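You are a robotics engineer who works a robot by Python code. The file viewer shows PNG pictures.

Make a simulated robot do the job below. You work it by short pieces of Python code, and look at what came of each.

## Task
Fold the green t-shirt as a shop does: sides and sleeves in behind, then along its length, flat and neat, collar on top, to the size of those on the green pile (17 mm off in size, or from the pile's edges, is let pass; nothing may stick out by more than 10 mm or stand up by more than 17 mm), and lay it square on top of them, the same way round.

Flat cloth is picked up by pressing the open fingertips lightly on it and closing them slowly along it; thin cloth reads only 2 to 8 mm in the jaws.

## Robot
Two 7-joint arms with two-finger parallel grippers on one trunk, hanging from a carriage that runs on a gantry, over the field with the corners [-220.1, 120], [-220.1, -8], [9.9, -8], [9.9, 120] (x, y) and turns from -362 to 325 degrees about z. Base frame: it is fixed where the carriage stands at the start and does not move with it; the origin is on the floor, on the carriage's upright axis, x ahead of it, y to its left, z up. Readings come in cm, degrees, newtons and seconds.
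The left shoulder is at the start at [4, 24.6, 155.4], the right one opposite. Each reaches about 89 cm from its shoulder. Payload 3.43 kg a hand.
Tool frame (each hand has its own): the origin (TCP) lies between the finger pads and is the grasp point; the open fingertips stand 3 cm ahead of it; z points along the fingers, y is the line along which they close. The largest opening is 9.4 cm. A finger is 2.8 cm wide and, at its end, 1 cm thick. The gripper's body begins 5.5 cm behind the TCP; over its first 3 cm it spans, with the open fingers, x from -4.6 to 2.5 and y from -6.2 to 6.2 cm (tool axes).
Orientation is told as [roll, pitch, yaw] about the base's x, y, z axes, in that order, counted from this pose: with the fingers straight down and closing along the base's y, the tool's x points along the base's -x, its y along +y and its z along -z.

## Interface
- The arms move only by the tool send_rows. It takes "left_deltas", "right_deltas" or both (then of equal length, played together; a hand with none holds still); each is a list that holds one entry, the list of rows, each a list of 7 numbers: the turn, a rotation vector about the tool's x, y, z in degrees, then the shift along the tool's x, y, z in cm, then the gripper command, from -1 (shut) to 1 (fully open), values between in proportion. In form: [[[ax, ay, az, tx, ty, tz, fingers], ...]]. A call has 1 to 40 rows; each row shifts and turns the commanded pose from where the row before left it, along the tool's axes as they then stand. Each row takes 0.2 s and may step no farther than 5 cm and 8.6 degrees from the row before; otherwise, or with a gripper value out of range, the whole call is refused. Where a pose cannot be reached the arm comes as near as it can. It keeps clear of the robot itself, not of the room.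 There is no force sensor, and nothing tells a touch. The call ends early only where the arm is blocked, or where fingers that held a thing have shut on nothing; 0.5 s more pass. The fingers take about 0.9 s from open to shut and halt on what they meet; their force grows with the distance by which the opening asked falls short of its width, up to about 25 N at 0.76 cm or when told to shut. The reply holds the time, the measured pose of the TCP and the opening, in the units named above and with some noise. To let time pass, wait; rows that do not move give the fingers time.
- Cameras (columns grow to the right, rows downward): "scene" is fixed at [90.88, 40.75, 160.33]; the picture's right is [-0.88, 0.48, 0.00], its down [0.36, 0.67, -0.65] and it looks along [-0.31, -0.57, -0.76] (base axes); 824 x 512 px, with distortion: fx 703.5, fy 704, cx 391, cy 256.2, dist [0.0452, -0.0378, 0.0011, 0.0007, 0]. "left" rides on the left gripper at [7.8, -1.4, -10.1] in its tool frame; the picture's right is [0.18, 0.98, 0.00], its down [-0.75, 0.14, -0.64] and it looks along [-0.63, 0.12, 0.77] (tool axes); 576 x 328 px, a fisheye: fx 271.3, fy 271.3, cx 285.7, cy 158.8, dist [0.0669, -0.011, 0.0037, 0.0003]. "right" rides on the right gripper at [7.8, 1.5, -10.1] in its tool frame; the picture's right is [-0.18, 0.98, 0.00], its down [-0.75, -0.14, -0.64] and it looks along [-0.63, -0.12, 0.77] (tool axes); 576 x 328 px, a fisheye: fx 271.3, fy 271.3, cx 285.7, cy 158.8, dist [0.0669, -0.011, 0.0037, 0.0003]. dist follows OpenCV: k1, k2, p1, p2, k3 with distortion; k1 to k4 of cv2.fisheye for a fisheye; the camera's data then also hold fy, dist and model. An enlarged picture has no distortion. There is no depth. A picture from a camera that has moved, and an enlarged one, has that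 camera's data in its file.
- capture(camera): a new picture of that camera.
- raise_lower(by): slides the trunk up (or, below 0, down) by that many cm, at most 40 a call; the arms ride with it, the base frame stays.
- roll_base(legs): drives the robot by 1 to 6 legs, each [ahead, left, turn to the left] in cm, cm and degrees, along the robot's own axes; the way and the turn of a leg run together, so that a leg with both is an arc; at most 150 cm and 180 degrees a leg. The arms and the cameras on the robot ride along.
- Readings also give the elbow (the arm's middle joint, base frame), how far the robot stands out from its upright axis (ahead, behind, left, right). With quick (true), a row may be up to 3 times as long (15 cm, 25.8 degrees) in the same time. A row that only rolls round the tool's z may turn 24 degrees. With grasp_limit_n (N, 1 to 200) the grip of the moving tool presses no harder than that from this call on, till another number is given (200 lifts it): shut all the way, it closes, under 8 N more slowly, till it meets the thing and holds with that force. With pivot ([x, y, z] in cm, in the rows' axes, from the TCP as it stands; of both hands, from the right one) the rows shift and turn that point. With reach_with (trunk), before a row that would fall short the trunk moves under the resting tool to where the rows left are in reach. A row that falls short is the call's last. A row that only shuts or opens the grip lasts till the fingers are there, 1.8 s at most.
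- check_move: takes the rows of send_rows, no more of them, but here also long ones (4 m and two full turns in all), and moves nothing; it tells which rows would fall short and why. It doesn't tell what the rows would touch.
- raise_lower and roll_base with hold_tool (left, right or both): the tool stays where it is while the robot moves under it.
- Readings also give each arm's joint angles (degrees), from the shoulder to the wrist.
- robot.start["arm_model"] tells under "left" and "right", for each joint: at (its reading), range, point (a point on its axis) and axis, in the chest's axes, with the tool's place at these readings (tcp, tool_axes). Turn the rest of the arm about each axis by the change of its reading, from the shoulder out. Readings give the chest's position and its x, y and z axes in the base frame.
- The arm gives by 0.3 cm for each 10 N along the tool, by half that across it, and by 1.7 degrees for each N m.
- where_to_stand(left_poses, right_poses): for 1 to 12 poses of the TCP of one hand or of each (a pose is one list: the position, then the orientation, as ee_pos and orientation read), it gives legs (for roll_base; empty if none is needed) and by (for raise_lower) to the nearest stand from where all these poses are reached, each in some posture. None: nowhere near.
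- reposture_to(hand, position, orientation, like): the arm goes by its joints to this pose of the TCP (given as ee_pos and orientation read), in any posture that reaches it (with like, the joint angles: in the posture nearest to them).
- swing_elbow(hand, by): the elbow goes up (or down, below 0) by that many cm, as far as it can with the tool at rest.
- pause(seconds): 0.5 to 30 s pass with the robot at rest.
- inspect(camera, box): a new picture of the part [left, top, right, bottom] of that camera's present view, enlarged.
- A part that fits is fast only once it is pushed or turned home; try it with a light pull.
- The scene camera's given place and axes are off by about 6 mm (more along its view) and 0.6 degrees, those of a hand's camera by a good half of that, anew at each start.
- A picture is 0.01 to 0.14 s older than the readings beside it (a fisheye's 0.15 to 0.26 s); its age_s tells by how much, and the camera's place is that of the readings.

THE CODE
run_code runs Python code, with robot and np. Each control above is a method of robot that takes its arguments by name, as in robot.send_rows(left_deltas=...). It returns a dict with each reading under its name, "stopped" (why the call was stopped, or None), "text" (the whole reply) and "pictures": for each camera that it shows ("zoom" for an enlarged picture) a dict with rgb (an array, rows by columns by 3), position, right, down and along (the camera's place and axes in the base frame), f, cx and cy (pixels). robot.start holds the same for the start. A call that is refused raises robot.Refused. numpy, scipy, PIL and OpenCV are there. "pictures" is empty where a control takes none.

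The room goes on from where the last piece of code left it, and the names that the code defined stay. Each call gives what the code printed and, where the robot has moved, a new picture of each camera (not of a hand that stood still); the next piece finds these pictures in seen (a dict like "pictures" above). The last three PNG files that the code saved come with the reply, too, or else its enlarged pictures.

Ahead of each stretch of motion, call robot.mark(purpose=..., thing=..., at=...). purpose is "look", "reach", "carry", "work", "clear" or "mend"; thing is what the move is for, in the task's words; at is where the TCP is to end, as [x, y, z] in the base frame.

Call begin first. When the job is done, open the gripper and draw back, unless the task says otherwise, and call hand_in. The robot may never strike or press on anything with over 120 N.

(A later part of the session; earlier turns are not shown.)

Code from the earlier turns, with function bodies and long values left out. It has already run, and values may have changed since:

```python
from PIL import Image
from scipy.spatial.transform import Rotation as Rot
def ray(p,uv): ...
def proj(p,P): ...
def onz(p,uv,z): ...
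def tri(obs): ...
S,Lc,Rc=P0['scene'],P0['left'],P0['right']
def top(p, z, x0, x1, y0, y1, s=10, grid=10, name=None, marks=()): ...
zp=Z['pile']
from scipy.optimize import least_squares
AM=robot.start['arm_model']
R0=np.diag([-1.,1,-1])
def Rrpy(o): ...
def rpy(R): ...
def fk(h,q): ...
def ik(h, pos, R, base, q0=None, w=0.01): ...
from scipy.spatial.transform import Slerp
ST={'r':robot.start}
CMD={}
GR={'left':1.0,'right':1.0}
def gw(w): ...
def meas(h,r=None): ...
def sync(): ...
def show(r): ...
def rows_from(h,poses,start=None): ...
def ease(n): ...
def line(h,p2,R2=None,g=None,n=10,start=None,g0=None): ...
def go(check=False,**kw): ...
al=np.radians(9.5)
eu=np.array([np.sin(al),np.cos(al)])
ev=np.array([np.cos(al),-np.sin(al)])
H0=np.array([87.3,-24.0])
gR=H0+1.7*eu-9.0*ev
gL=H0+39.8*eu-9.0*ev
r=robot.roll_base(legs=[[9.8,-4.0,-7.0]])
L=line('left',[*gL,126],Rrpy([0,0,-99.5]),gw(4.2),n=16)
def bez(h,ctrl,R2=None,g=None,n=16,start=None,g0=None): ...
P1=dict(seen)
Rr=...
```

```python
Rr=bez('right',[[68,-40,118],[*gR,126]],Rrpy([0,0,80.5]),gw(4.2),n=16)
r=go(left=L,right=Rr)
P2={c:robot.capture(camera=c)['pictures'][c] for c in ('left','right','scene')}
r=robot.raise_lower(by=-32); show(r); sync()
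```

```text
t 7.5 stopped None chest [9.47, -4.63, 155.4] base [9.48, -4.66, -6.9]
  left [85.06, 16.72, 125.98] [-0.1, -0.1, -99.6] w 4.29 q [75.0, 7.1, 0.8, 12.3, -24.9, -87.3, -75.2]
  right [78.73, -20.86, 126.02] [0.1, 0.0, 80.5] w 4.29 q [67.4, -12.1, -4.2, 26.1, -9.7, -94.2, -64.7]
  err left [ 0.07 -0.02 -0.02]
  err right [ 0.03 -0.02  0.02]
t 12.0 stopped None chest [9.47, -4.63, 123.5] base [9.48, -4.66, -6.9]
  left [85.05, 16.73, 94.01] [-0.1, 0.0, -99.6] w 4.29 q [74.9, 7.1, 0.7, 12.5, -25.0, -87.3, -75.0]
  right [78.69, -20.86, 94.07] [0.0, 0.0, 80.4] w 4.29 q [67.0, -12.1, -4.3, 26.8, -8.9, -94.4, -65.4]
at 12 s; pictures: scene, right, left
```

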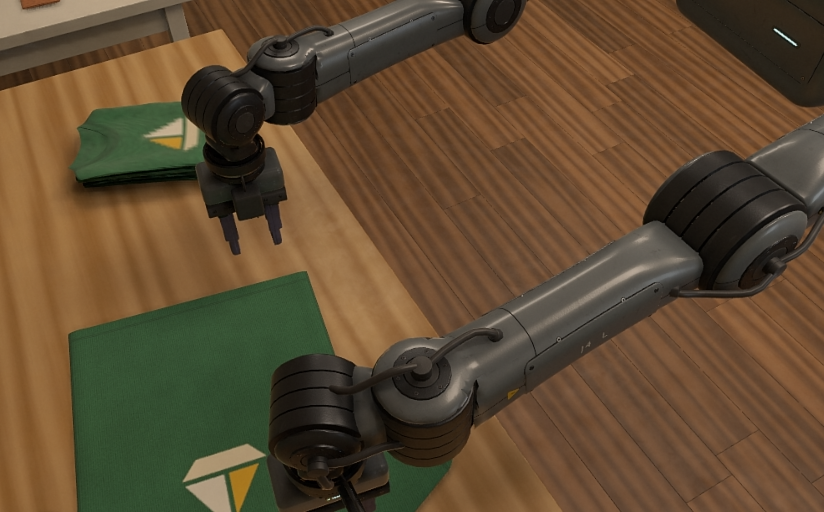

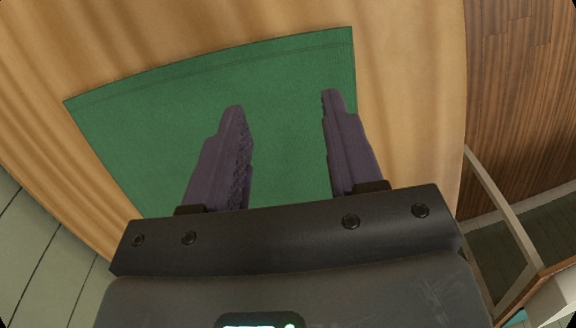

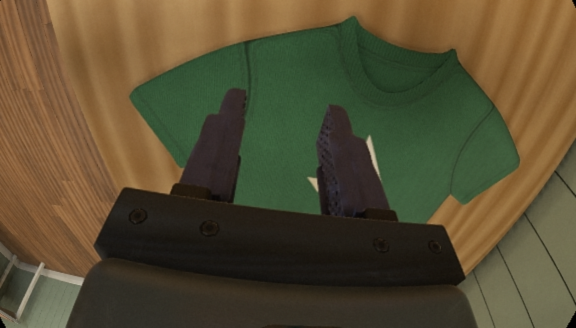

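```python
P3=dict(seen)
def up(p,k=2): 
    im=Image.fromarray(p['rgb']); return im.resize((im.width*k,im.height*k),Image.BICUBIC)
def stack(ims,name,h=False):
    W=sum(i.width for i in ims) if h else max(i.width for i in ims);H=max(i.height for i in ims) if h else sum(i.height for i in ims)
    I=Image.new('RGB',(W,H));o=0
    for i in ims:
        I.paste(i,(o,0) if h else (0,o));o+=i.width if h else i.height
    I.save(name)
stack([up(P2['left']),up(P2['right'])],'a.png');stack([up(P3['left']),up(P3['right'])],'b.png')
stack([top(P3['left'],81.5,62,122,-5,28,14,5,marks=[gL,gR]),top(P3['right'],81.5,62,122,-35,-5,14,5,marks=[gL,gR])],'c.png',True)
```

```text
at 12 s; pictures: a.png, b.png, c.png
```

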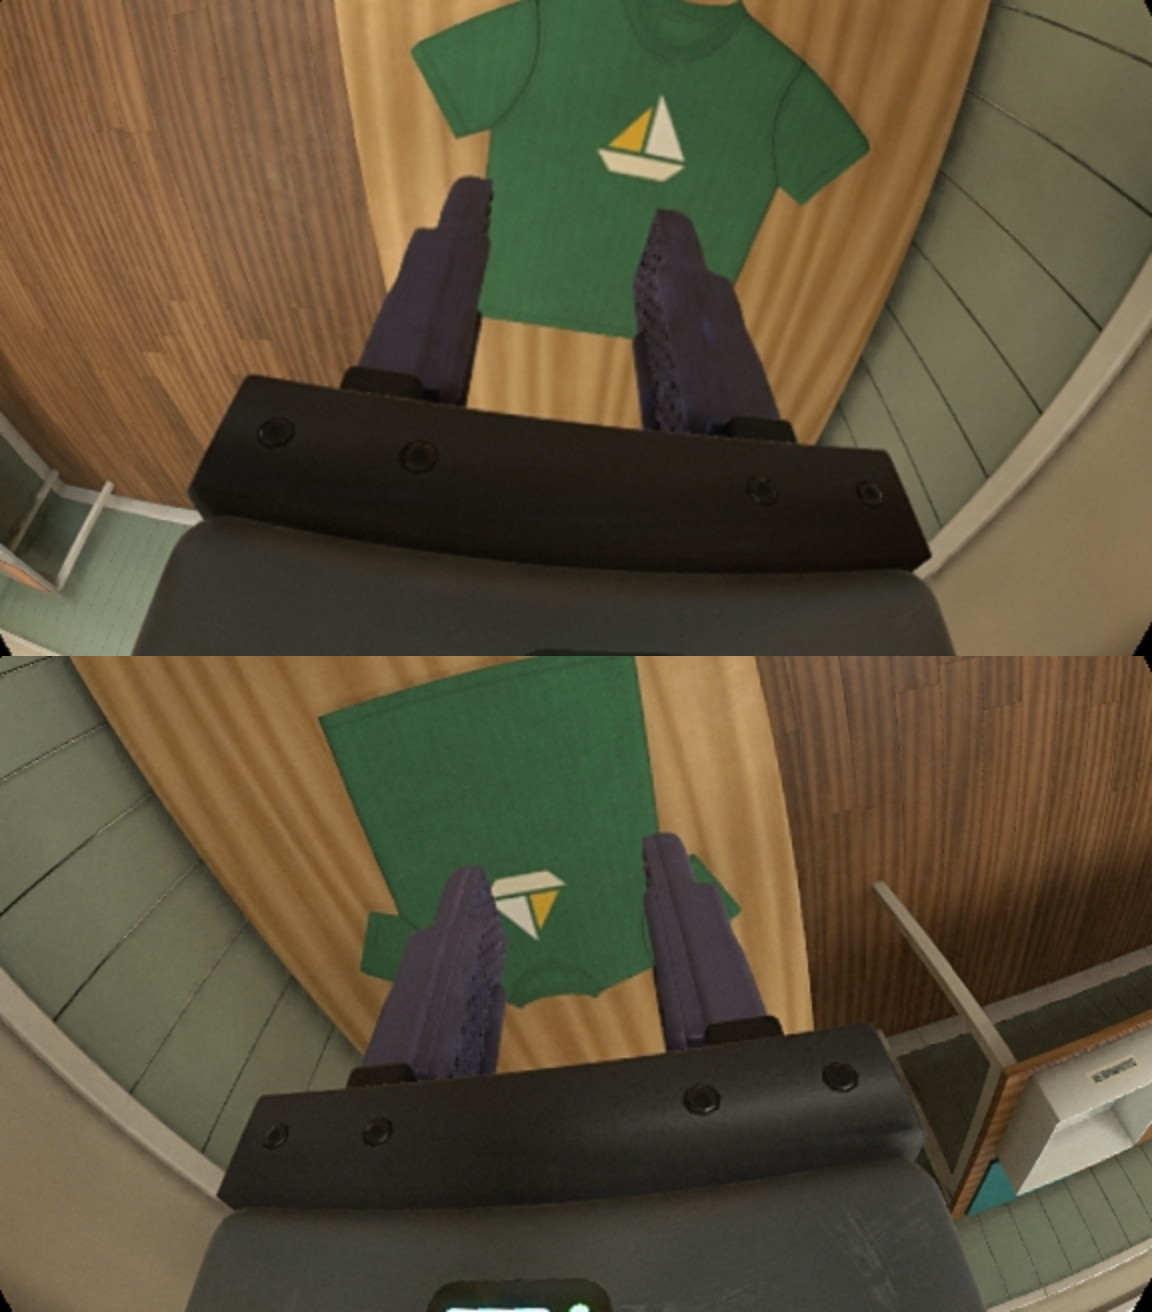

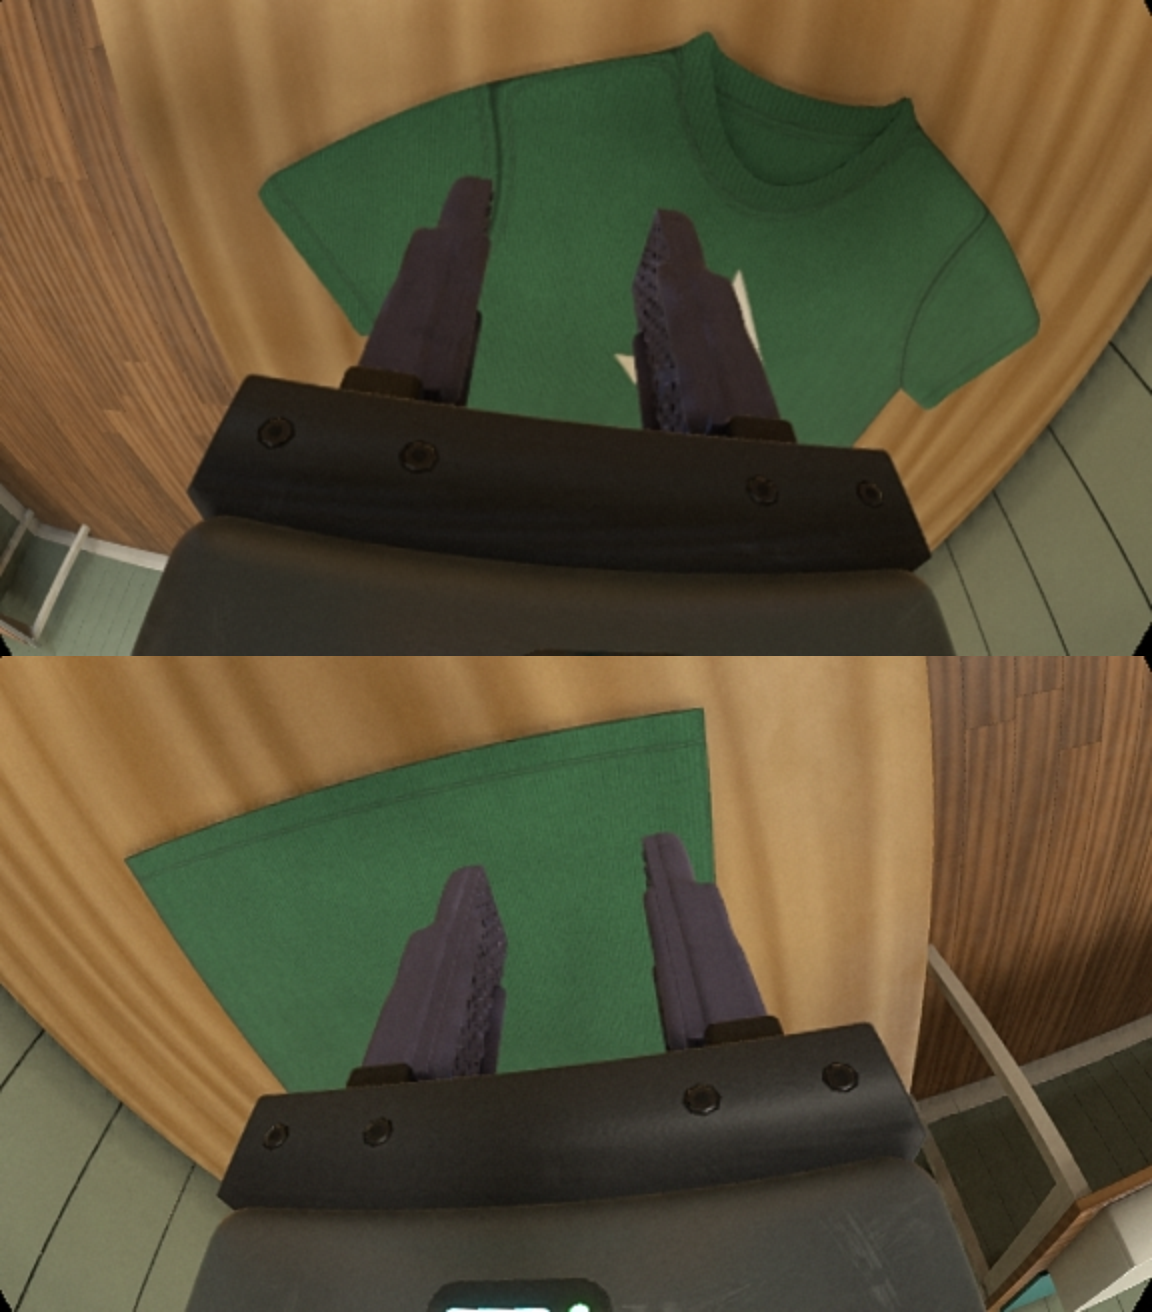

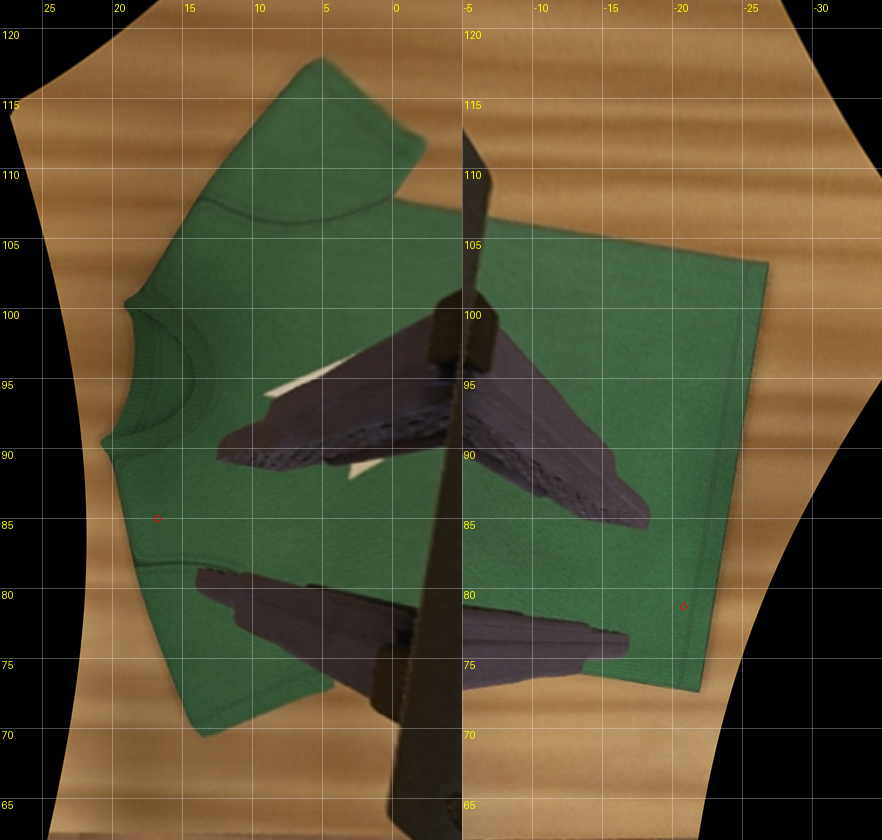

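```python
def h2(d,dy=0): return {k:(v[0]/2-.25,(v[1]-dy)/2-.25) for k,v in d.items()}
OBS=[('left',P2['left'],h2(dict(nst=(411,50),nsl=(457,138),nua=(490,129),fst=(870,149),fsl=(801,205),fua=(778,186),sail=(662,94),hy=(597,149),hw=(686,165)))),
('right',P2['right'],h2(dict(hf=(318,718),fsl=(369,911),fst=(361,971),sail=(538,941),hy=(566,884),nf=(520,1007),nn=(597,997),nsl=(695,853),nst=(741,912)),656)),
('left',P3['left'],h2(dict(nst=(258,192),nsl=(361,334),nn=(708,31),nf=(909,97),fst=(1040,326),fsl=(929,409),fua=(901,388),sail=(739,270),hy=(614,354)))),
('right',P3['right'],h2(dict(hn=(703,708),hf=(125,859)),656)),
('scene',S,h2(dict(hn=(613,542),hf=(137,668),nua=(720,855),nsl=(769,813),nst=(906,916),hy=(533,911),hw=(364,965),tc=(444,58)))),
('left',P1['left'],dict(hn=(83,65),nsl=(224.5,64),nst=(294,40.5),nn=(322,162),nf=(305,201),sail=(257,174),hy=(220,145))),
('right',P1['right'],dict(hn=(428,99.5),fst=(497,226),sail=(540,156),tc=(70,146))),
('left',Lc,h2(dict(hn=(87,199),nst=(418,202),nn=(485,397)))),
('right',Rc,h2(dict(hn=(719,296),nsl=(973,264),nst=(1062,219),nua=(972,294),nn=(1046,368),nf=(1006,427),tc=(82,308))))]
names=sorted({k for o in OBS for k in o[2]})
COR={c:np.zeros(6) for c in ('left','right','scene')}
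def fix(p,c,cor=None):
    x=COR[c] if cor is None else cor
    M=np.array([p['right'],p['down'],p['along']],float).T
    M2=M@Rot.from_rotvec(np.radians(x[:3])).as_matrix(); q=dict(p)
    q.update(right=M2[:,0],down=M2[:,1],along=M2[:,2],position=np.array(p['position'])+M@x[3:]); return q
def tip(pos,ori,w,sgn): return np.array(pos)+Rrpy(ori)@np.array([0,sgn*(w/2+.5),3])
TIPS=[(tip([78.69,-20.86,94.07],[0,0,80.4],4.29,-1),(236,253.5)),(tip([78.69,-20.86,94.07],[0,0,80.4],4.29,1),(279,243.5)),
(tip([50.48,-30.26,105.96],[0,0,0],9.39,-1),(390,48)),(tip([50.48,-30.26,105.96],[0,0,0],9.39,1),(428,87)),
(tip([66.36,11.65,108.56],[0,0,-6.6],9.39,1),(509,368))]
def res(x):
    c={'left':x[0:6],'right':x[6:12],'scene':x[12:18]};z=x[18];Pn=x[19:].reshape(-1,2);o=[]
    for cam,p,d in OBS:
        X=[[*Pn[names.index(k)],z-(0.3 if k=='tc' else 0)] for k in d]
        o+=list(((proj(fix(p,cam,c[cam]),X)-np.array(list(d.values())))/0.7).ravel())
    for X,uv in TIPS: o+=list((proj(fix(S,'scene',c['scene']),X)[0]-uv)/2)
    for cam,s in (('left',(.25,.25)),('right',(.25,.25)),('scene',(.4,.5))): o+=list(c[cam][:3]/s[0])+list(c[cam][3:]/s[1])
    return np.array(o)
init=[]
for k in names:
    for cam,p,d in OBS:
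        if k in d: init.append(onz(p,d[k],81)[0,:2]);break
sol=least_squares(res,np.r_[np.zeros(18),81,np.ravel(init)],loss='soft_l1');x=sol.x
cov=np.linalg.inv(sol.jac.T@sol.jac)
print('z',x[18],np.sqrt(cov[18,18]),'rms',np.sqrt(np.mean(sol.fun**2)));print(x[:18].reshape(3,6).round(2))
PT={k:v for k,v in zip(names,x[19:].reshape(-1,2))}
for k in names: print(k,PT[k].round(2))
COR={'left':x[0:6],'right':x[6:12],'scene':x[12:18]}
print(np.round(sol.fun,1))
```

```text
z 80.41279171019701 0.20960478058355259 rms 1.1500298187970988
[[ 0.11 -0.05  0.01  0.29  0.12 -0.1 ]
 [ 0.13 -0.52  0.33  0.02  0.15 -0.52]
 [-0.69  0.05  0.46 -0.98  0.4  -1.18]]
fsl [113.22  -3.7 ]
fst [120.01   4.4 ]
fua [109.52  -1.41]
hf [105.1  -27.36]
hn [ 72.3  -21.76]
hw [98.13  0.27]
hy [88.18  1.93]
nf [101.55  18.81]
nn [90.93 20.64]
nsl [72.73  3.22]
nst [68.8  13.11]
nua [76.67  4.24]
sail [94.59  8.36]
tc [ 60.76 -88.39]
[-1.1 -0.1 -1.7 -0.1 -0.  -0.3 -0.2 -0.6  0.7 -0.1 -0.2 -0.2 -0.9  0.6
 -0.2  0.3 -0.7  1.2  0.7 -1.5 -0.6 -0.5 -0.1 -0.4 -0.2 -1.4  0.3 -0.7
  1.1  0.9 -0.8  0.6 -0.4  0.   0.3 -1.1 -0.6 -1.3  0.9 -0.4 -1.   0.6
  0.7  1.3  0.5  2.1 -0.9 -1.1  0.2  0.2  0.3 -0.4  0.6  0.   0.1 -0.3
 -0.4  0.2 -0.7 -0.1 -0.   0.5  0.6  0.1  0.1  0.7 -0.6  0.3  0.3 -0.6
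 -0.   0.5  0.9 -0.4 -0.3 -1.1 -0.5 -1.2 -1.3  0.2  1.3  1.1  2.  -1.5
  0.3 -0.5  2.6  0.8  3.5  0.1  7.1  0.1  0.5  3.4  0.1  0.2 -0.  -0.3
  0.1  0.7  0.9  0.4  0.3  1.3 -0.8 -0.  -0.9 -0.5 -1.1  1.  -0.7  0.3
 -0.4 -0.9  0.1  1.2  0.2 -2.7 -1.5 -2.8  0.1  0.  -0.2  0.1 -0.4 -1.7
  0.4 -0.2  0.1  1.2  0.5 -0.4  0.5 -2.1  1.3  0.1  0.6 -2.1 -1.7  0.1
  1.2 -2.   0.8 -2.4]
at 12 s; pictures: none, as the robot has not moved
```

```python
zpf=fix(zp,'scene');Rf=fix(P1['right'],'right')
im=up(P1['right'],8).crop((190*8,150*8,300*8,220*8));im.save('a.png')
print(tri([(zpf,(401,238)),(Rf,(241,210))]))
for z in (83.0,83.7,84.4):
    pts=onz(zpf,[(123,207),(87,375),(200,126),(135,425),(668,86),(655,368),(450,98),(400,386)],z)[:,:2]
    print(z,pts.round(1).tolist())
    print('  width sh',np.linalg.norm(pts[2]-pts[3]).round(2),'fold',np.linalg.norm(pts[4]-pts[5]).round(2),'neck',np.linalg.norm(pts[0]-pts[1]).round(2),'len',np.linalg.norm((pts[0]+pts[1]-pts[4]-pts[5])/2).round(2),np.linalg.norm((pts[2]+pts[3]-pts[4]-pts[5])/2).round(2))
print('bottom',onz(zpf,[(160,458),(660,423),(400,440)],80.1).round(1))
stack([top(zpf,83.7,66,102,-75,-42,16,5),top(Rf,83.7,66,102,-75,-42,16,5)],'b.png',True)
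stack([top(fix(P3['left'],'left'),80.4,62,122,-5,28,14,5,marks=[gL,gR]),top(fix(P3['right'],'right'),80.4,62,122,-35,-5,14,5,marks=[gL,gR])],'c.png',True)
```

```text
(array([ 84.8 , -59.18,  83.14]), [0.18, 0.18])
83.0 [[94.0, -66.9], [97.5, -57.7], [90.1, -70.6], [96.6, -54.0], [72.4, -63.7], [78.5, -47.5], [80.5, -67.4], [87.3, -51.3]]
  width sh 17.79 fold 17.31 neck 9.9 len 21.39 19.07
83.7 [[94.0, -66.0], [97.5, -56.8], [90.1, -69.6], [96.5, -53.2], [72.5, -62.8], [78.7, -46.7], [80.6, -66.4], [87.3, -50.4]]
  width sh 17.63 fold 17.16 neck 9.81 len 21.19 18.9
84.4 [[94.0, -65.0], [97.4, -55.9], [90.1, -68.6], [96.5, -52.3], [72.7, -61.8], [78.8, -45.9], [80.8, -65.4], [87.4, -49.6]]
  width sh 17.47 fold 17.0 neck 9.73 len 21.0 18.72
bottom [[ 96.3 -55.2  80.1]
 [ 78.9 -47.8  80.1]
 [ 88.  -51.7  80.1]]
at 12 s; pictures: a.png, b.png, c.png
```

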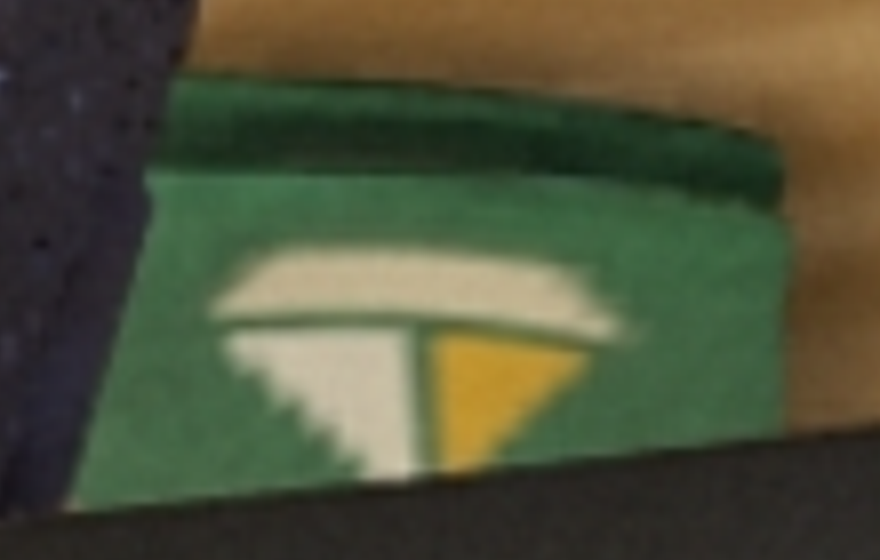

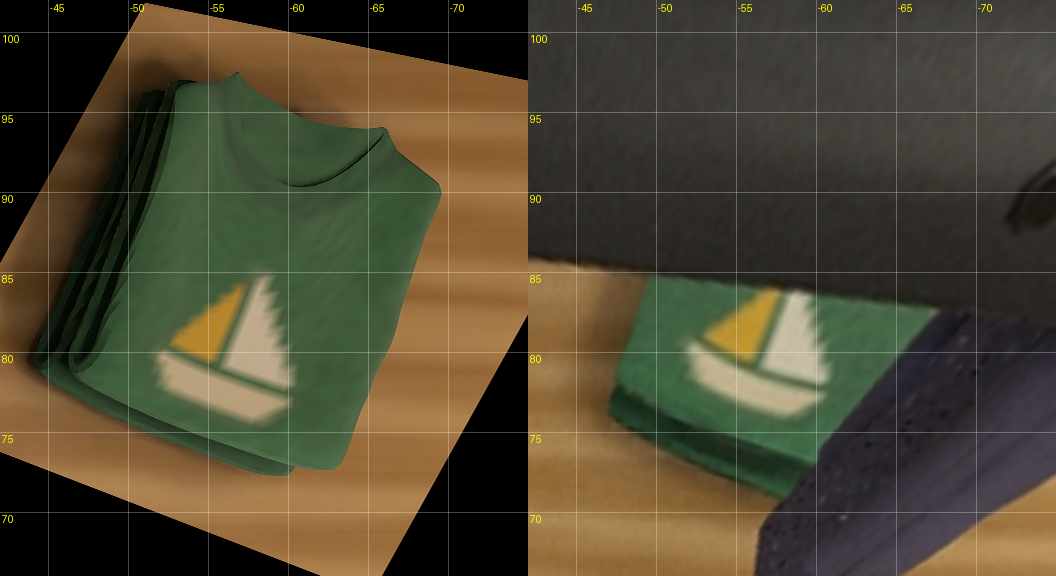

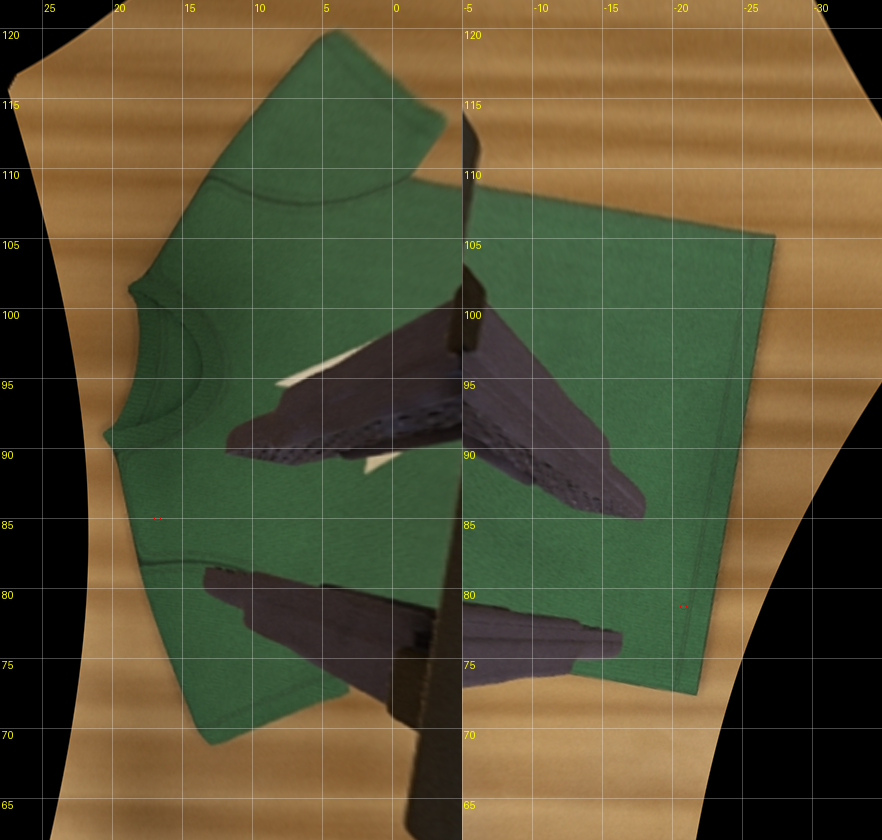

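```python
al=np.radians(9.7); eu=np.array([np.sin(al),np.cos(al)]); ev=np.array([np.cos(al),-np.sin(al)]); H0=np.array([88.7,-24.56])
gR=H0+1.5*eu-9.1*ev; gL=H0+40.9*eu-9.1*ev; print(gR,gL)
def leg_to(x,y,hd):
    c=ST['r']['chest position']; a=np.array(ST['r']['chest axes'][0]); h=np.degrees(np.arctan2(a[1],a[0])); h=ST['r']['robot x, y, heading'][2]
    d=np.array([x-c[0],y-c[1]]); t=np.radians(h)
    return [float(d@[np.cos(t),np.sin(t)]),float(d@[-np.sin(t),np.cos(t)]),float(hd-h)]
robot.mark(purpose='reach',thing='green t-shirt',at=[float(gR[0]),float(gR[1]),83.3])
r=robot.roll_base(legs=[leg_to(9.9,-3.0,-7.8)]); show(r)
r=robot.raise_lower(by=-17,hold_tool='both'); show(r); sync()
RL=Rrpy([0,0,-99.7]);RR=Rrpy([0,0,80.3])
L=line('left',[*gL,84.8],RL,n=8); Rr=line('right',[*gR,84.8],RR,n=8)
r=go(check=True,left=L+line('left',[*gL,82.8],RL,n=2,start=L[-1][:2]),right=Rr+line('right',[*gR,82.8],RR,n=2,start=Rr[-1][:2]))
if 'every row' in r['text']: go(left=L,right=Rr)
```

```text
[ 79.9828325  -21.54819144] [86.62131406 17.28852524]
t 13.1 stopped None chest [9.84, -3.01, 123.5] base [9.7, -2.96, -7.6]
  left [85.78, 17.21, 94.0] [-0.1, 0.0, -100.5] w 4.29 q [74.9, 7.1, 0.7, 12.3, -24.5, -87.2, -75.4]
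  right [78.83, -20.27, 94.02] [0.0, -0.1, 79.5] w 4.29 q [67.1, -12.1, -4.3, 26.4, -8.8, -94.2, -65.5]
t 16.4 stopped None chest [9.83, -3.06, 106.4] base [9.7, -2.96, -7.6]
  left [85.77, 17.13, 94.08] [-0.1, 0.0, -100.5] w 4.29 q [88.6, 7.2, 7.4, 12.8, -32.5, -103.6, -68.5]
  right [78.79, -20.35, 94.09] [0.0, 0.0, 79.5] w 4.29 q [79.1, -13.6, 1.2, 31.2, -10.3, -111.0, -64.3]
every row is in reach
t 18.3 stopped None chest [9.79, -3.08, 106.5] base [9.7, -2.96, -7.6]
  left [86.56, 17.22, 84.68] [-0.2, -0.1, -99.5] w 4.29 q [79.7, 6.6, 3.3, 15.3, -20.7, -95.6, -78.4]
  right [79.93, -21.53, 84.7] [0.1, 0.0, 80.3] w 4.29 q [76.1, -11.7, -1.3, 21.8, -10.3, -98.5, -66.0]
  err left [-0.06 -0.07 -0.12]
  err right [-0.05  0.02 -0.1 ]
at 18 s; pictures: scene, right, left
```

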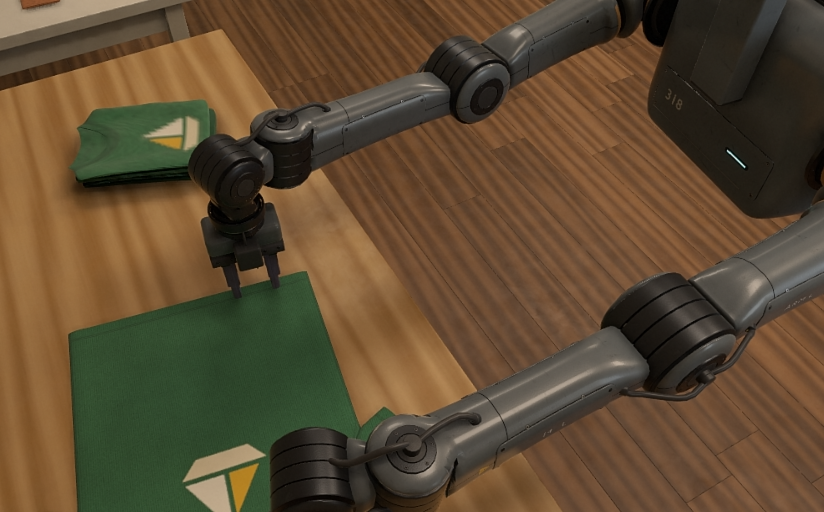

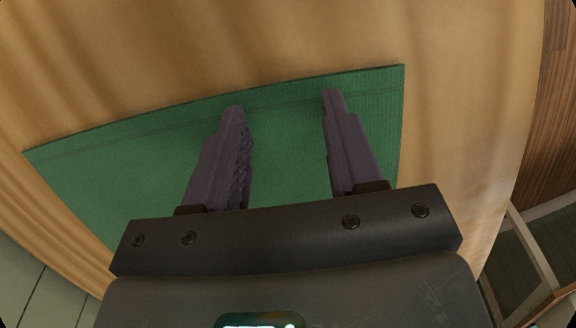

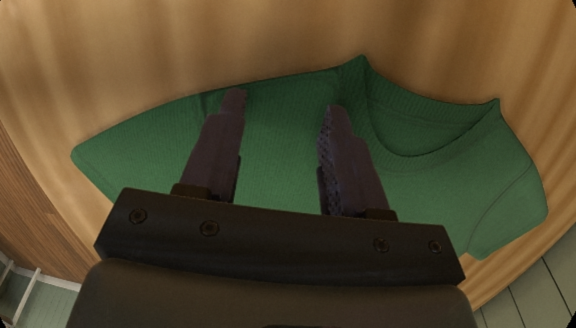

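```python
P4=dict(seen)
r=robot.inspect(camera='right',box=[200,40,420,160]); Image.fromarray(r['pictures']['zoom']['rgb']).save('a.png')
r=robot.inspect(camera='left',box=[180,40,400,160]); Image.fromarray(r['pictures']['zoom']['rgb']).save('b.png')
print(tri([(fix(P4['right'],'right'),(403.8,64)),(fix(P3['right'],'right'),(351.3,25.8))]),tri([(fix(P4['right'],'right'),(23,151)),(fix(P3['right'],'right'),(62.3,101.3))]))
print(onz(fix(P4['right'],'right'),[(403.8,64),(23,151)],80.3),PT['hn'],PT['hf'])
stack([top(fix(P4['left'],'left'),80.4,65,110,5,28,18,5,marks=[gL,gR]),top(fix(P4['right'],'right'),80.4,65,110,-32,-10,18,5,marks=[gL,gR])],'c.png',True)
```

```text
(array([ 72.21, -21.59,  79.84]), [0.02, 0.02]) (array([105.83, -27.21,  79.73]), [0.11, 0.11])
[[ 72.33376009 -21.82449325  80.3       ]
 [104.74147755 -27.17491812  80.3       ]] [ 72.29974041 -21.75556548] [105.10090335 -27.36248055]
at 18 s; pictures: a.png, b.png, c.png
```

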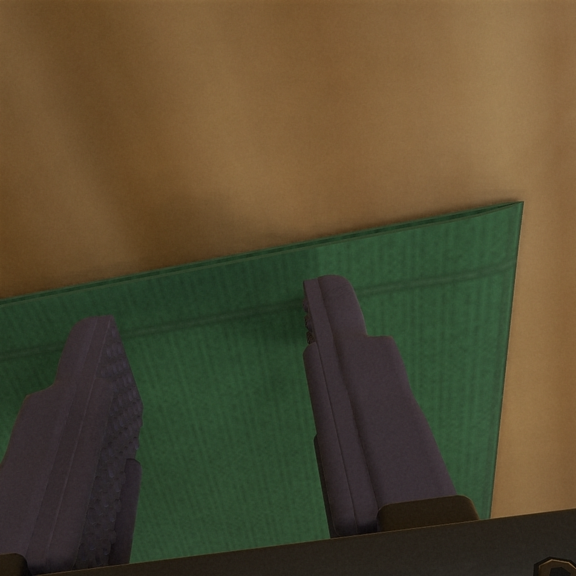

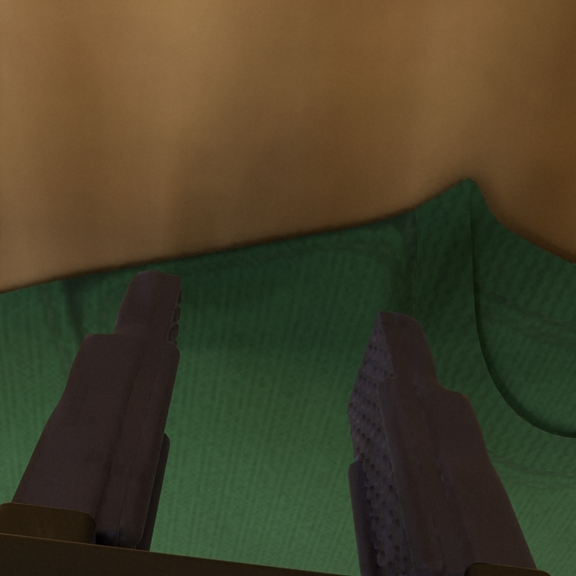

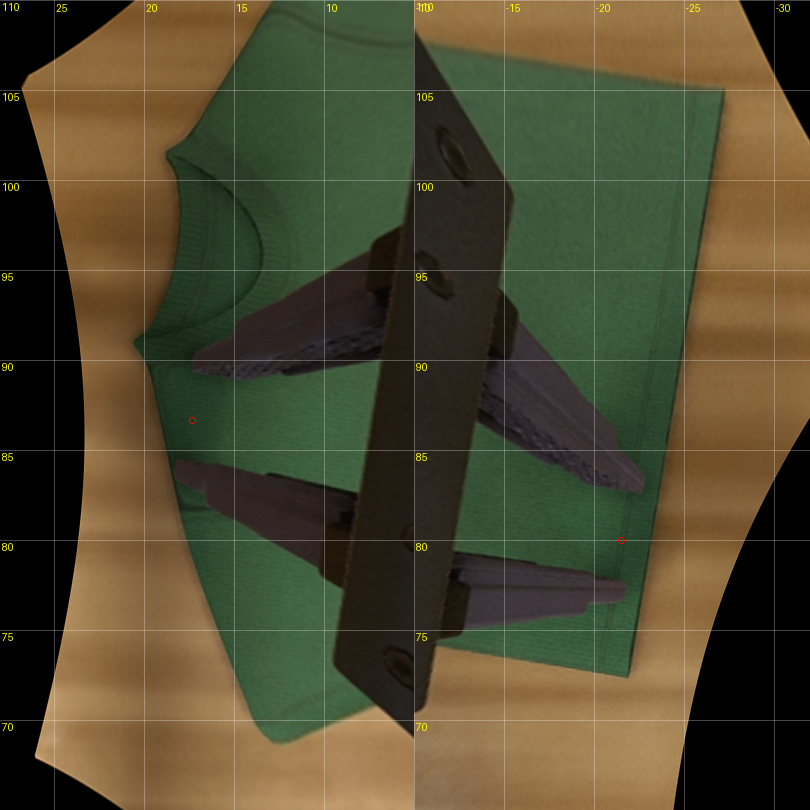

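```python
def press(hs,z0,zmin,step=0.25,thr=0.1,n0=4):
    # sink until the measured height lags the command
    off={h:meas(h)[0][2]-CMD[h][0][2] for h in hs}; done={}; z=z0; n=n0
    while z>=zmin-1e-6 and len(done)<len(hs):
        kw={h:line(h,[*CMD[h][0][:2],z],n=n) for h in hs if h not in done}
        a={h+'_deltas':[rows_from(h,kw[h])] for h in kw}
        r=robot.send_rows(**a); ST['r']=r
        for h in kw:
            CMD[h]=(kw[h][-1][0],kw[h][-1][1]); lag=meas(h)[0][2]-z
            print(h,'cmd',round(z,2),'meas',r[h+'_ee_pos'],r[h+'_orientation'],'lag',round(lag,2),r['stopped'])
            if lag>thr: done[h]=z
        if r['stopped']: break
        z-=step; n=1
    return done
print(press(['left','right'],83.3,82.3))
```

```text
left cmd 83.3 meas [86.64, 17.29, 83.23] [0.0, -0.1, -99.6] lag -0.07 None
right cmd 83.3 meas [80.02, -21.55, 83.3] [-0.1, 0.0, 80.5] lag 0.0 None
left cmd 83.05 meas [86.74, 17.26, 83.21] [0.2, -0.1, -99.6] lag 0.16 None
right cmd 83.05 meas [80.04, -21.53, 83.28] [-0.1, 0.1, 80.5] lag 0.23 None
{'left': 83.05, 'right': 83.05}
at 22 s; pictures: scene, right, left
```

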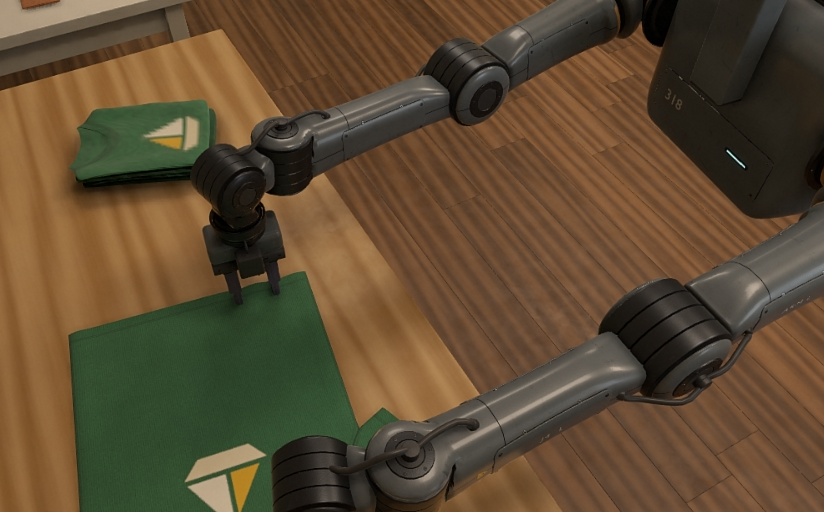

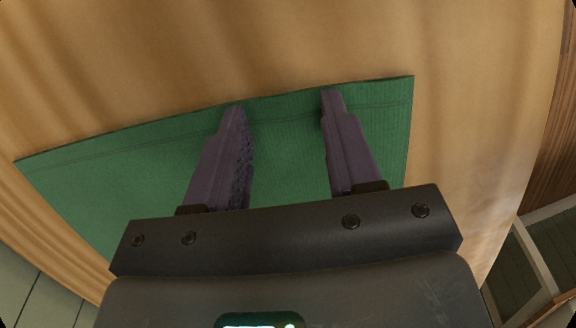

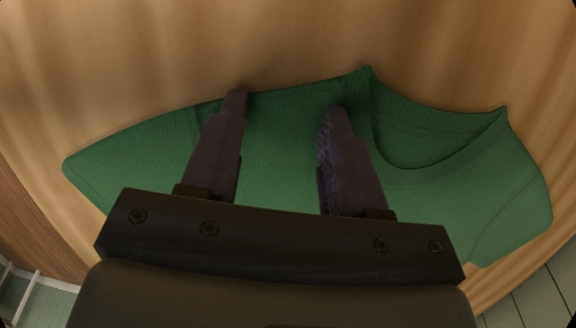

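```python
ZC=83.25
def hold(h,ws): return [(CMD[h][0],CMD[h][1],gw(w)) for w in ws]
ws=[3.7,3.2,2.7,2.2,1.7,1.2,0,0]
r=go(left=hold('left',ws),right=hold('right',ws))
P5={c:robot.capture(camera=c)['pictures'][c] for c in ('left','right')}
robot.mark(purpose='work',thing='green t-shirt',at=[79.0,-21.4,88.0])
r=go(left=line('left',[*(gL-1*ev),88],n=6),right=line('right',[*(gR-1*ev),88],n=6))
stack([up(P5['left']),up(P5['right'])],'a.png')
```

```text
t 29.9 stopped None chest [9.92, -3.06, 106.52] base [9.7, -2.96, -7.6]
  left [86.74, 17.23, 83.22] [0.2, 0.2, -99.4] w 0.42 q [77.8, 6.5, 2.8, 16.5, -20.0, -94.5, -78.8]
  right [80.06, -21.54, 83.28] [-0.3, -0.1, 80.3] w 0.45 q [74.7, -11.5, -1.7, 22.2, -10.9, -97.1, -65.5]
  err left [ 0.12 -0.06  0.17]
  err right [0.08 0.01 0.23]
t 31.4 stopped None chest [9.81, -3.06, 106.52] base [9.7, -2.96, -7.6]
  left [85.63, 17.38, 87.9] [0.0, 0.2, -99.4] w 0.42 q [76.2, 5.9, 8.7, 27.0, -29.1, -104.9, -71.4]
  right [78.99, -21.35, 87.92] [-0.2, -0.1, 80.2] w 0.45 q [73.0, -12.2, 0.3, 32.9, -13.5, -106.4, -63.3]
  err left [-0.01 -0.08 -0.1 ]
  err right [-0.01  0.03 -0.08]
at 32 s; pictures: scene, right, left, a.png
```

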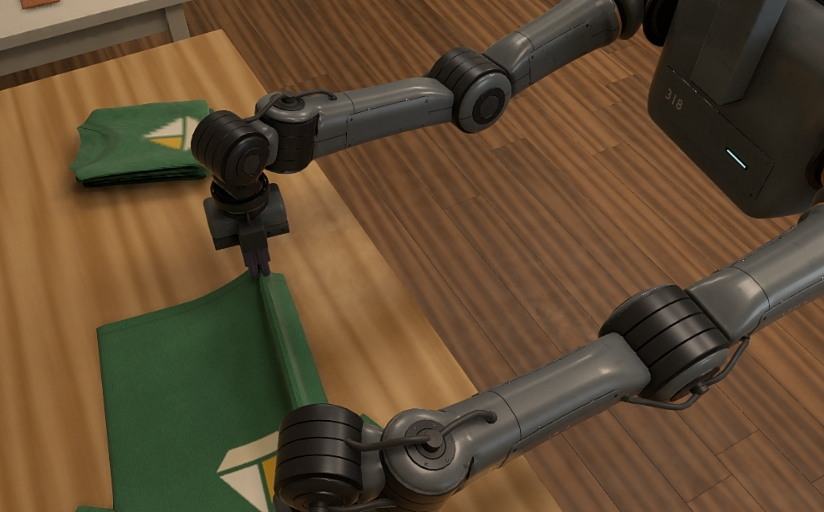

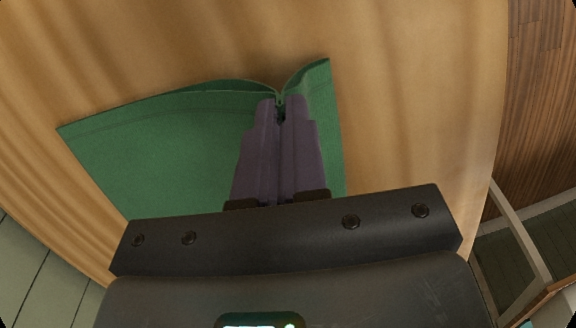

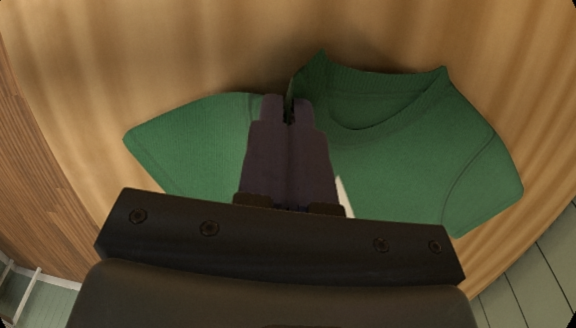

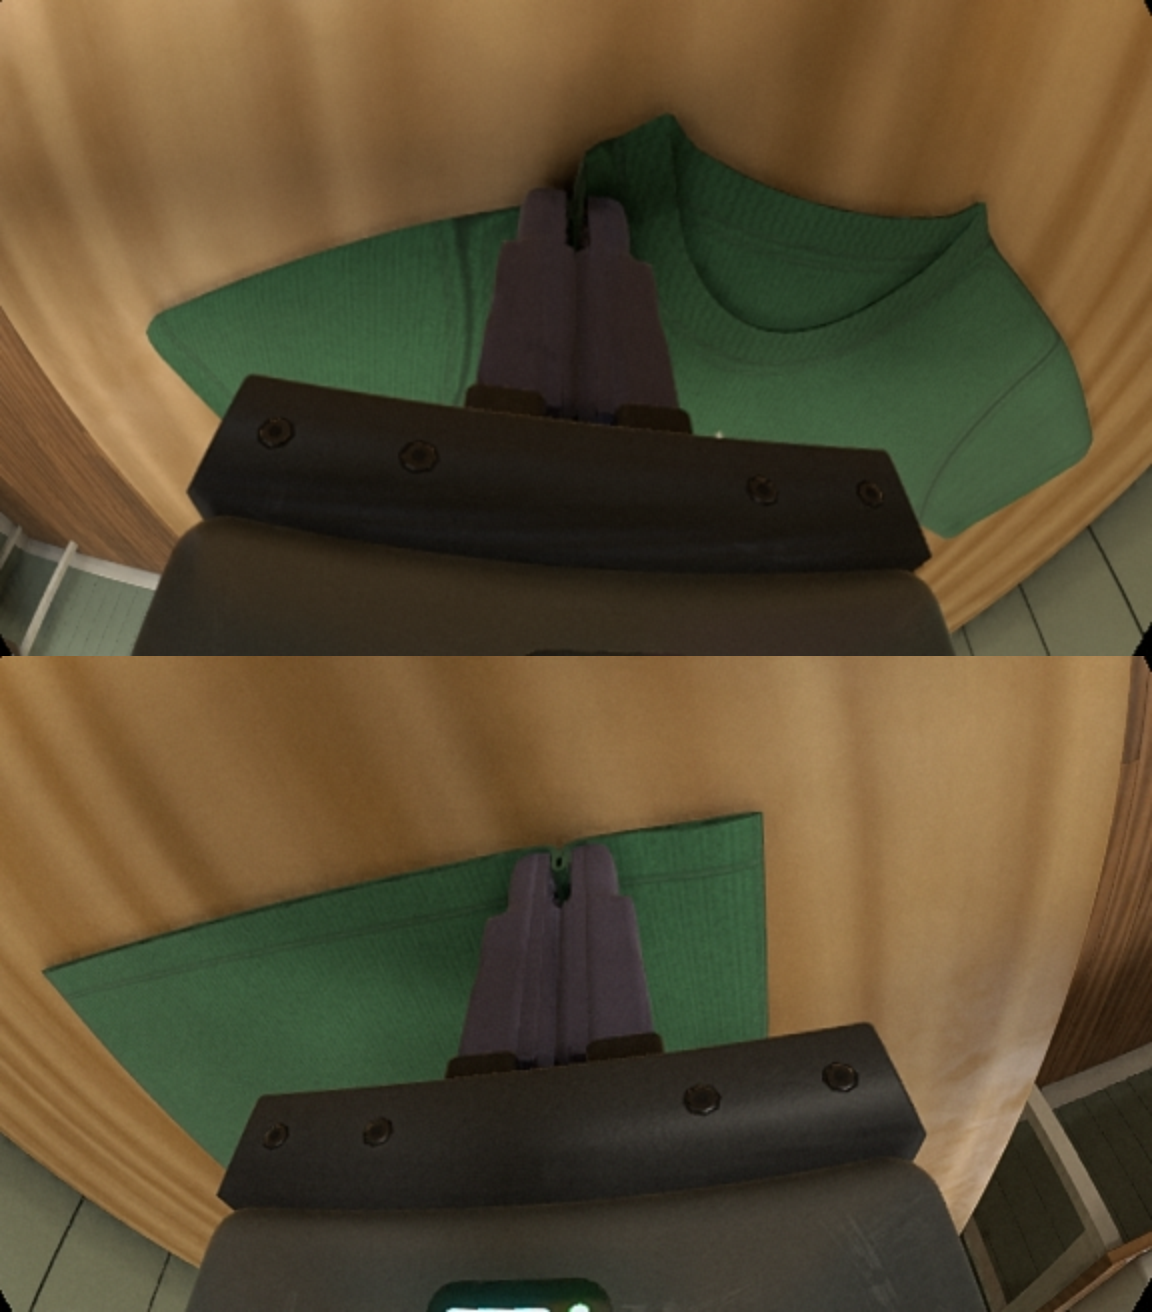

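```python
r=robot.inspect(camera='right',box=[190,40,350,140]); Image.fromarray(r['pictures']['zoom']['rgb']).save('a.png')
r=robot.inspect(camera='scene',box=[150,230,400,440]); Image.fromarray(r['pictures']['zoom']['rgb']).save('b.png')
# where can the lay-down end?
for X,cz in ((90,104),(92,104),(94,104),(92,110),(92,116)):
  for t in (25,35):
    al2=np.radians(7.8); e1=np.array([np.cos(al2),-np.sin(al2)]); e2=np.array([np.sin(al2),np.cos(al2)])
    c=np.array([9.84,-3.0])+e1*(X-9.84)/np.cos(al2)
    T=Rot.from_rotvec(np.r_[e2,0]*np.radians(-t)).as_matrix()
    o=[]
    for h,s,yw in (('left',1,-97.8),('right',-1,82.2)):
        R=T@Rrpy([0,0,yw]); p=np.r_[c+s*19.7*e2,81.5]-3*R[:,2]
        o.append(ik(h,p,R,(9.84,-3,-7.8,cz)))
    print(X,cz,t,o)
```

```text
90 104 25 [(array([ 72.,   2.,  -8.,  33., -32., -78., -54.]), 0.0, 0.0), (array([ 72.,   2.,  -8.,  33., -32., -78., -54.]), 0.0, 0.0)]
90 104 35 [(array([ 62.,   5., -12.,  51., -37., -73., -45.]), 0.0, 0.0), (array([ 62.,   5., -12.,  51., -37., -73., -45.]), 0.0, 0.0)]
92 104 25 [(array([ 79.,  -1.,  -7.,  18., -16., -71., -69.]), 0.0, 0.0), (array([ 79.,  -1.,  -7.,  18., -16., -71., -69.]), 0.0, 0.0)]
92 104 35 [(array([ 67.,   5., -14.,  42., -33., -69., -49.]), 0.0, 0.0), (array([ 67.,   5., -14.,  42., -33., -69., -49.]), 0.0, 0.0)]
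94 104 25 [(array([ 82.,  -4.,  -2.,  10.,   0., -67., -86.]), 1.21, 1.3), (array([ 83.,  -4.,  -2.,  10.,  -0., -67., -86.]), 1.21, 1.3)]
94 104 35 [(array([ 73.,   3., -15.,  29., -25., -63., -56.]), 0.0, 0.0), (array([ 73.,   3., -15.,  29., -25., -63., -56.]), 0.0, 0.0)]
92 110 25 [(array([ 78.,  -4.,  -3.,  11.,  -1., -63., -84.]), 0.04, 0.0), (array([ 78.,  -4.,  -3.,  10.,  -1., -63., -84.]), 0.04, 0.0)]
92 110 35 [(array([ 63.,   5., -19.,  39., -29., -62., -50.]), 0.0, 0.0), (array([ 63.,   5., -19.,  39., -29., -62., -50.]), 0.0, 0.0)]
92 116 25 [(array([ 73.,  -4.,  -3.,  10.,  -0., -57., -85.]), 0.82, 0.8), (array([ 73.,  -4.,  -3.,  10.,  -0., -57., -85.]), 0.83, 0.8)]
92 116 35 [(array([ 62.,   4., -22.,  32., -23., -53., -53.]), 0.0, 0.0), (array([ 62.,   4., -22.,  32., -23., -53., -53.]), 0.0, 0.0)]
at 32 s; pictures: a.png, b.png
```

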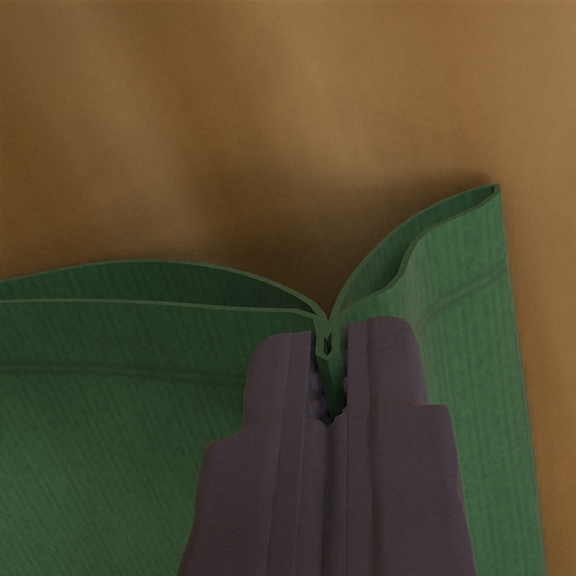

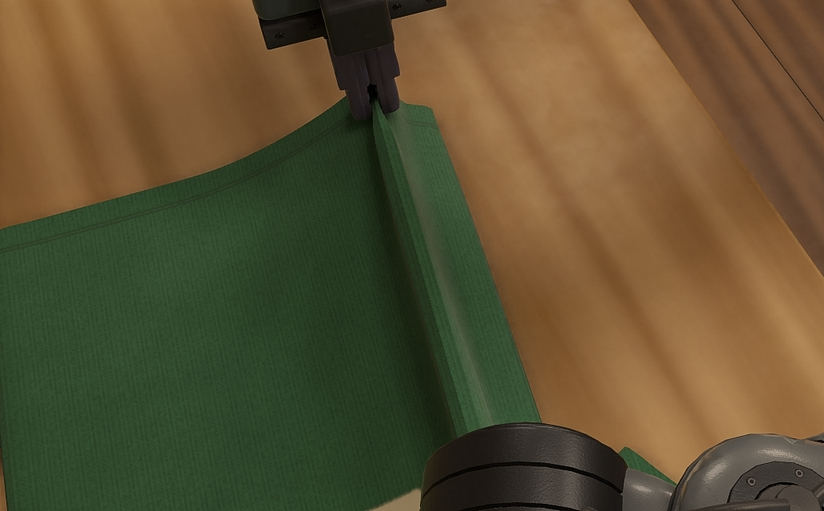

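```python
robot.mark(purpose='work',thing='green t-shirt',at=[79.0,-21.4,119.0])
r=robot.raise_lower(by=31); show(r); sync()
```

```text
t 35.7 stopped None chest [9.81, -3.06, 137.59] base [9.7, -2.96, -7.6]
  left [85.6, 17.38, 118.81] [0.0, 0.2, -99.4] w 0.42 q [75.7, 5.8, 8.6, 27.8, -28.0, -105.1, -72.4]
  right [78.96, -21.35, 118.86] [-0.1, -0.1, 80.3] w 0.45 q [72.7, -12.2, 0.0, 33.2, -12.5, -106.5, -64.1]
at 36 s; pictures: scene, right, left
```

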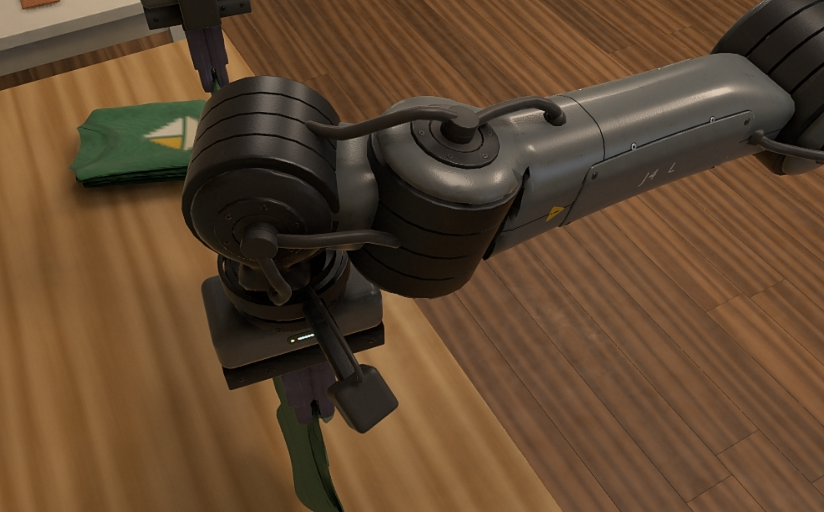

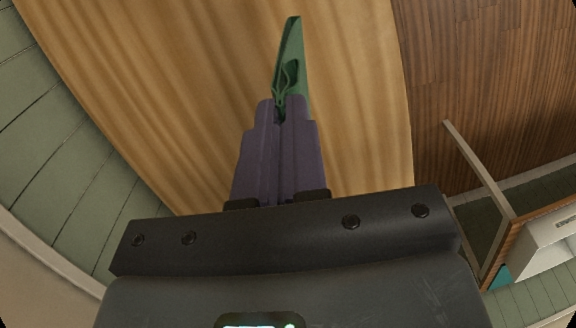

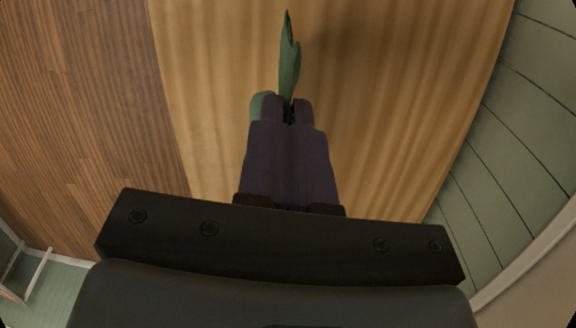

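```python
robot.mark(purpose='work',thing='green t-shirt',at=[50.2,-17.4,95.9])
r=robot.roll_base(legs=[[-29,0,0]]); show(r); sync()
```

```text
t 38.7 stopped None chest [-18.38, 0.69, 137.58] base [-18.35, 0.51, -7.5]
  left [57.37, 21.29, 118.8] [-0.1, 0.2, -99.3] w 0.42 q [75.7, 5.8, 8.6, 27.8, -28.0, -105.2, -72.4]
  right [50.8, -17.51, 118.86] [-0.1, -0.1, 80.3] w 0.45 q [72.7, -12.2, 0.0, 33.2, -12.5, -106.5, -64.1]
at 39 s; pictures: scene, right, left
```

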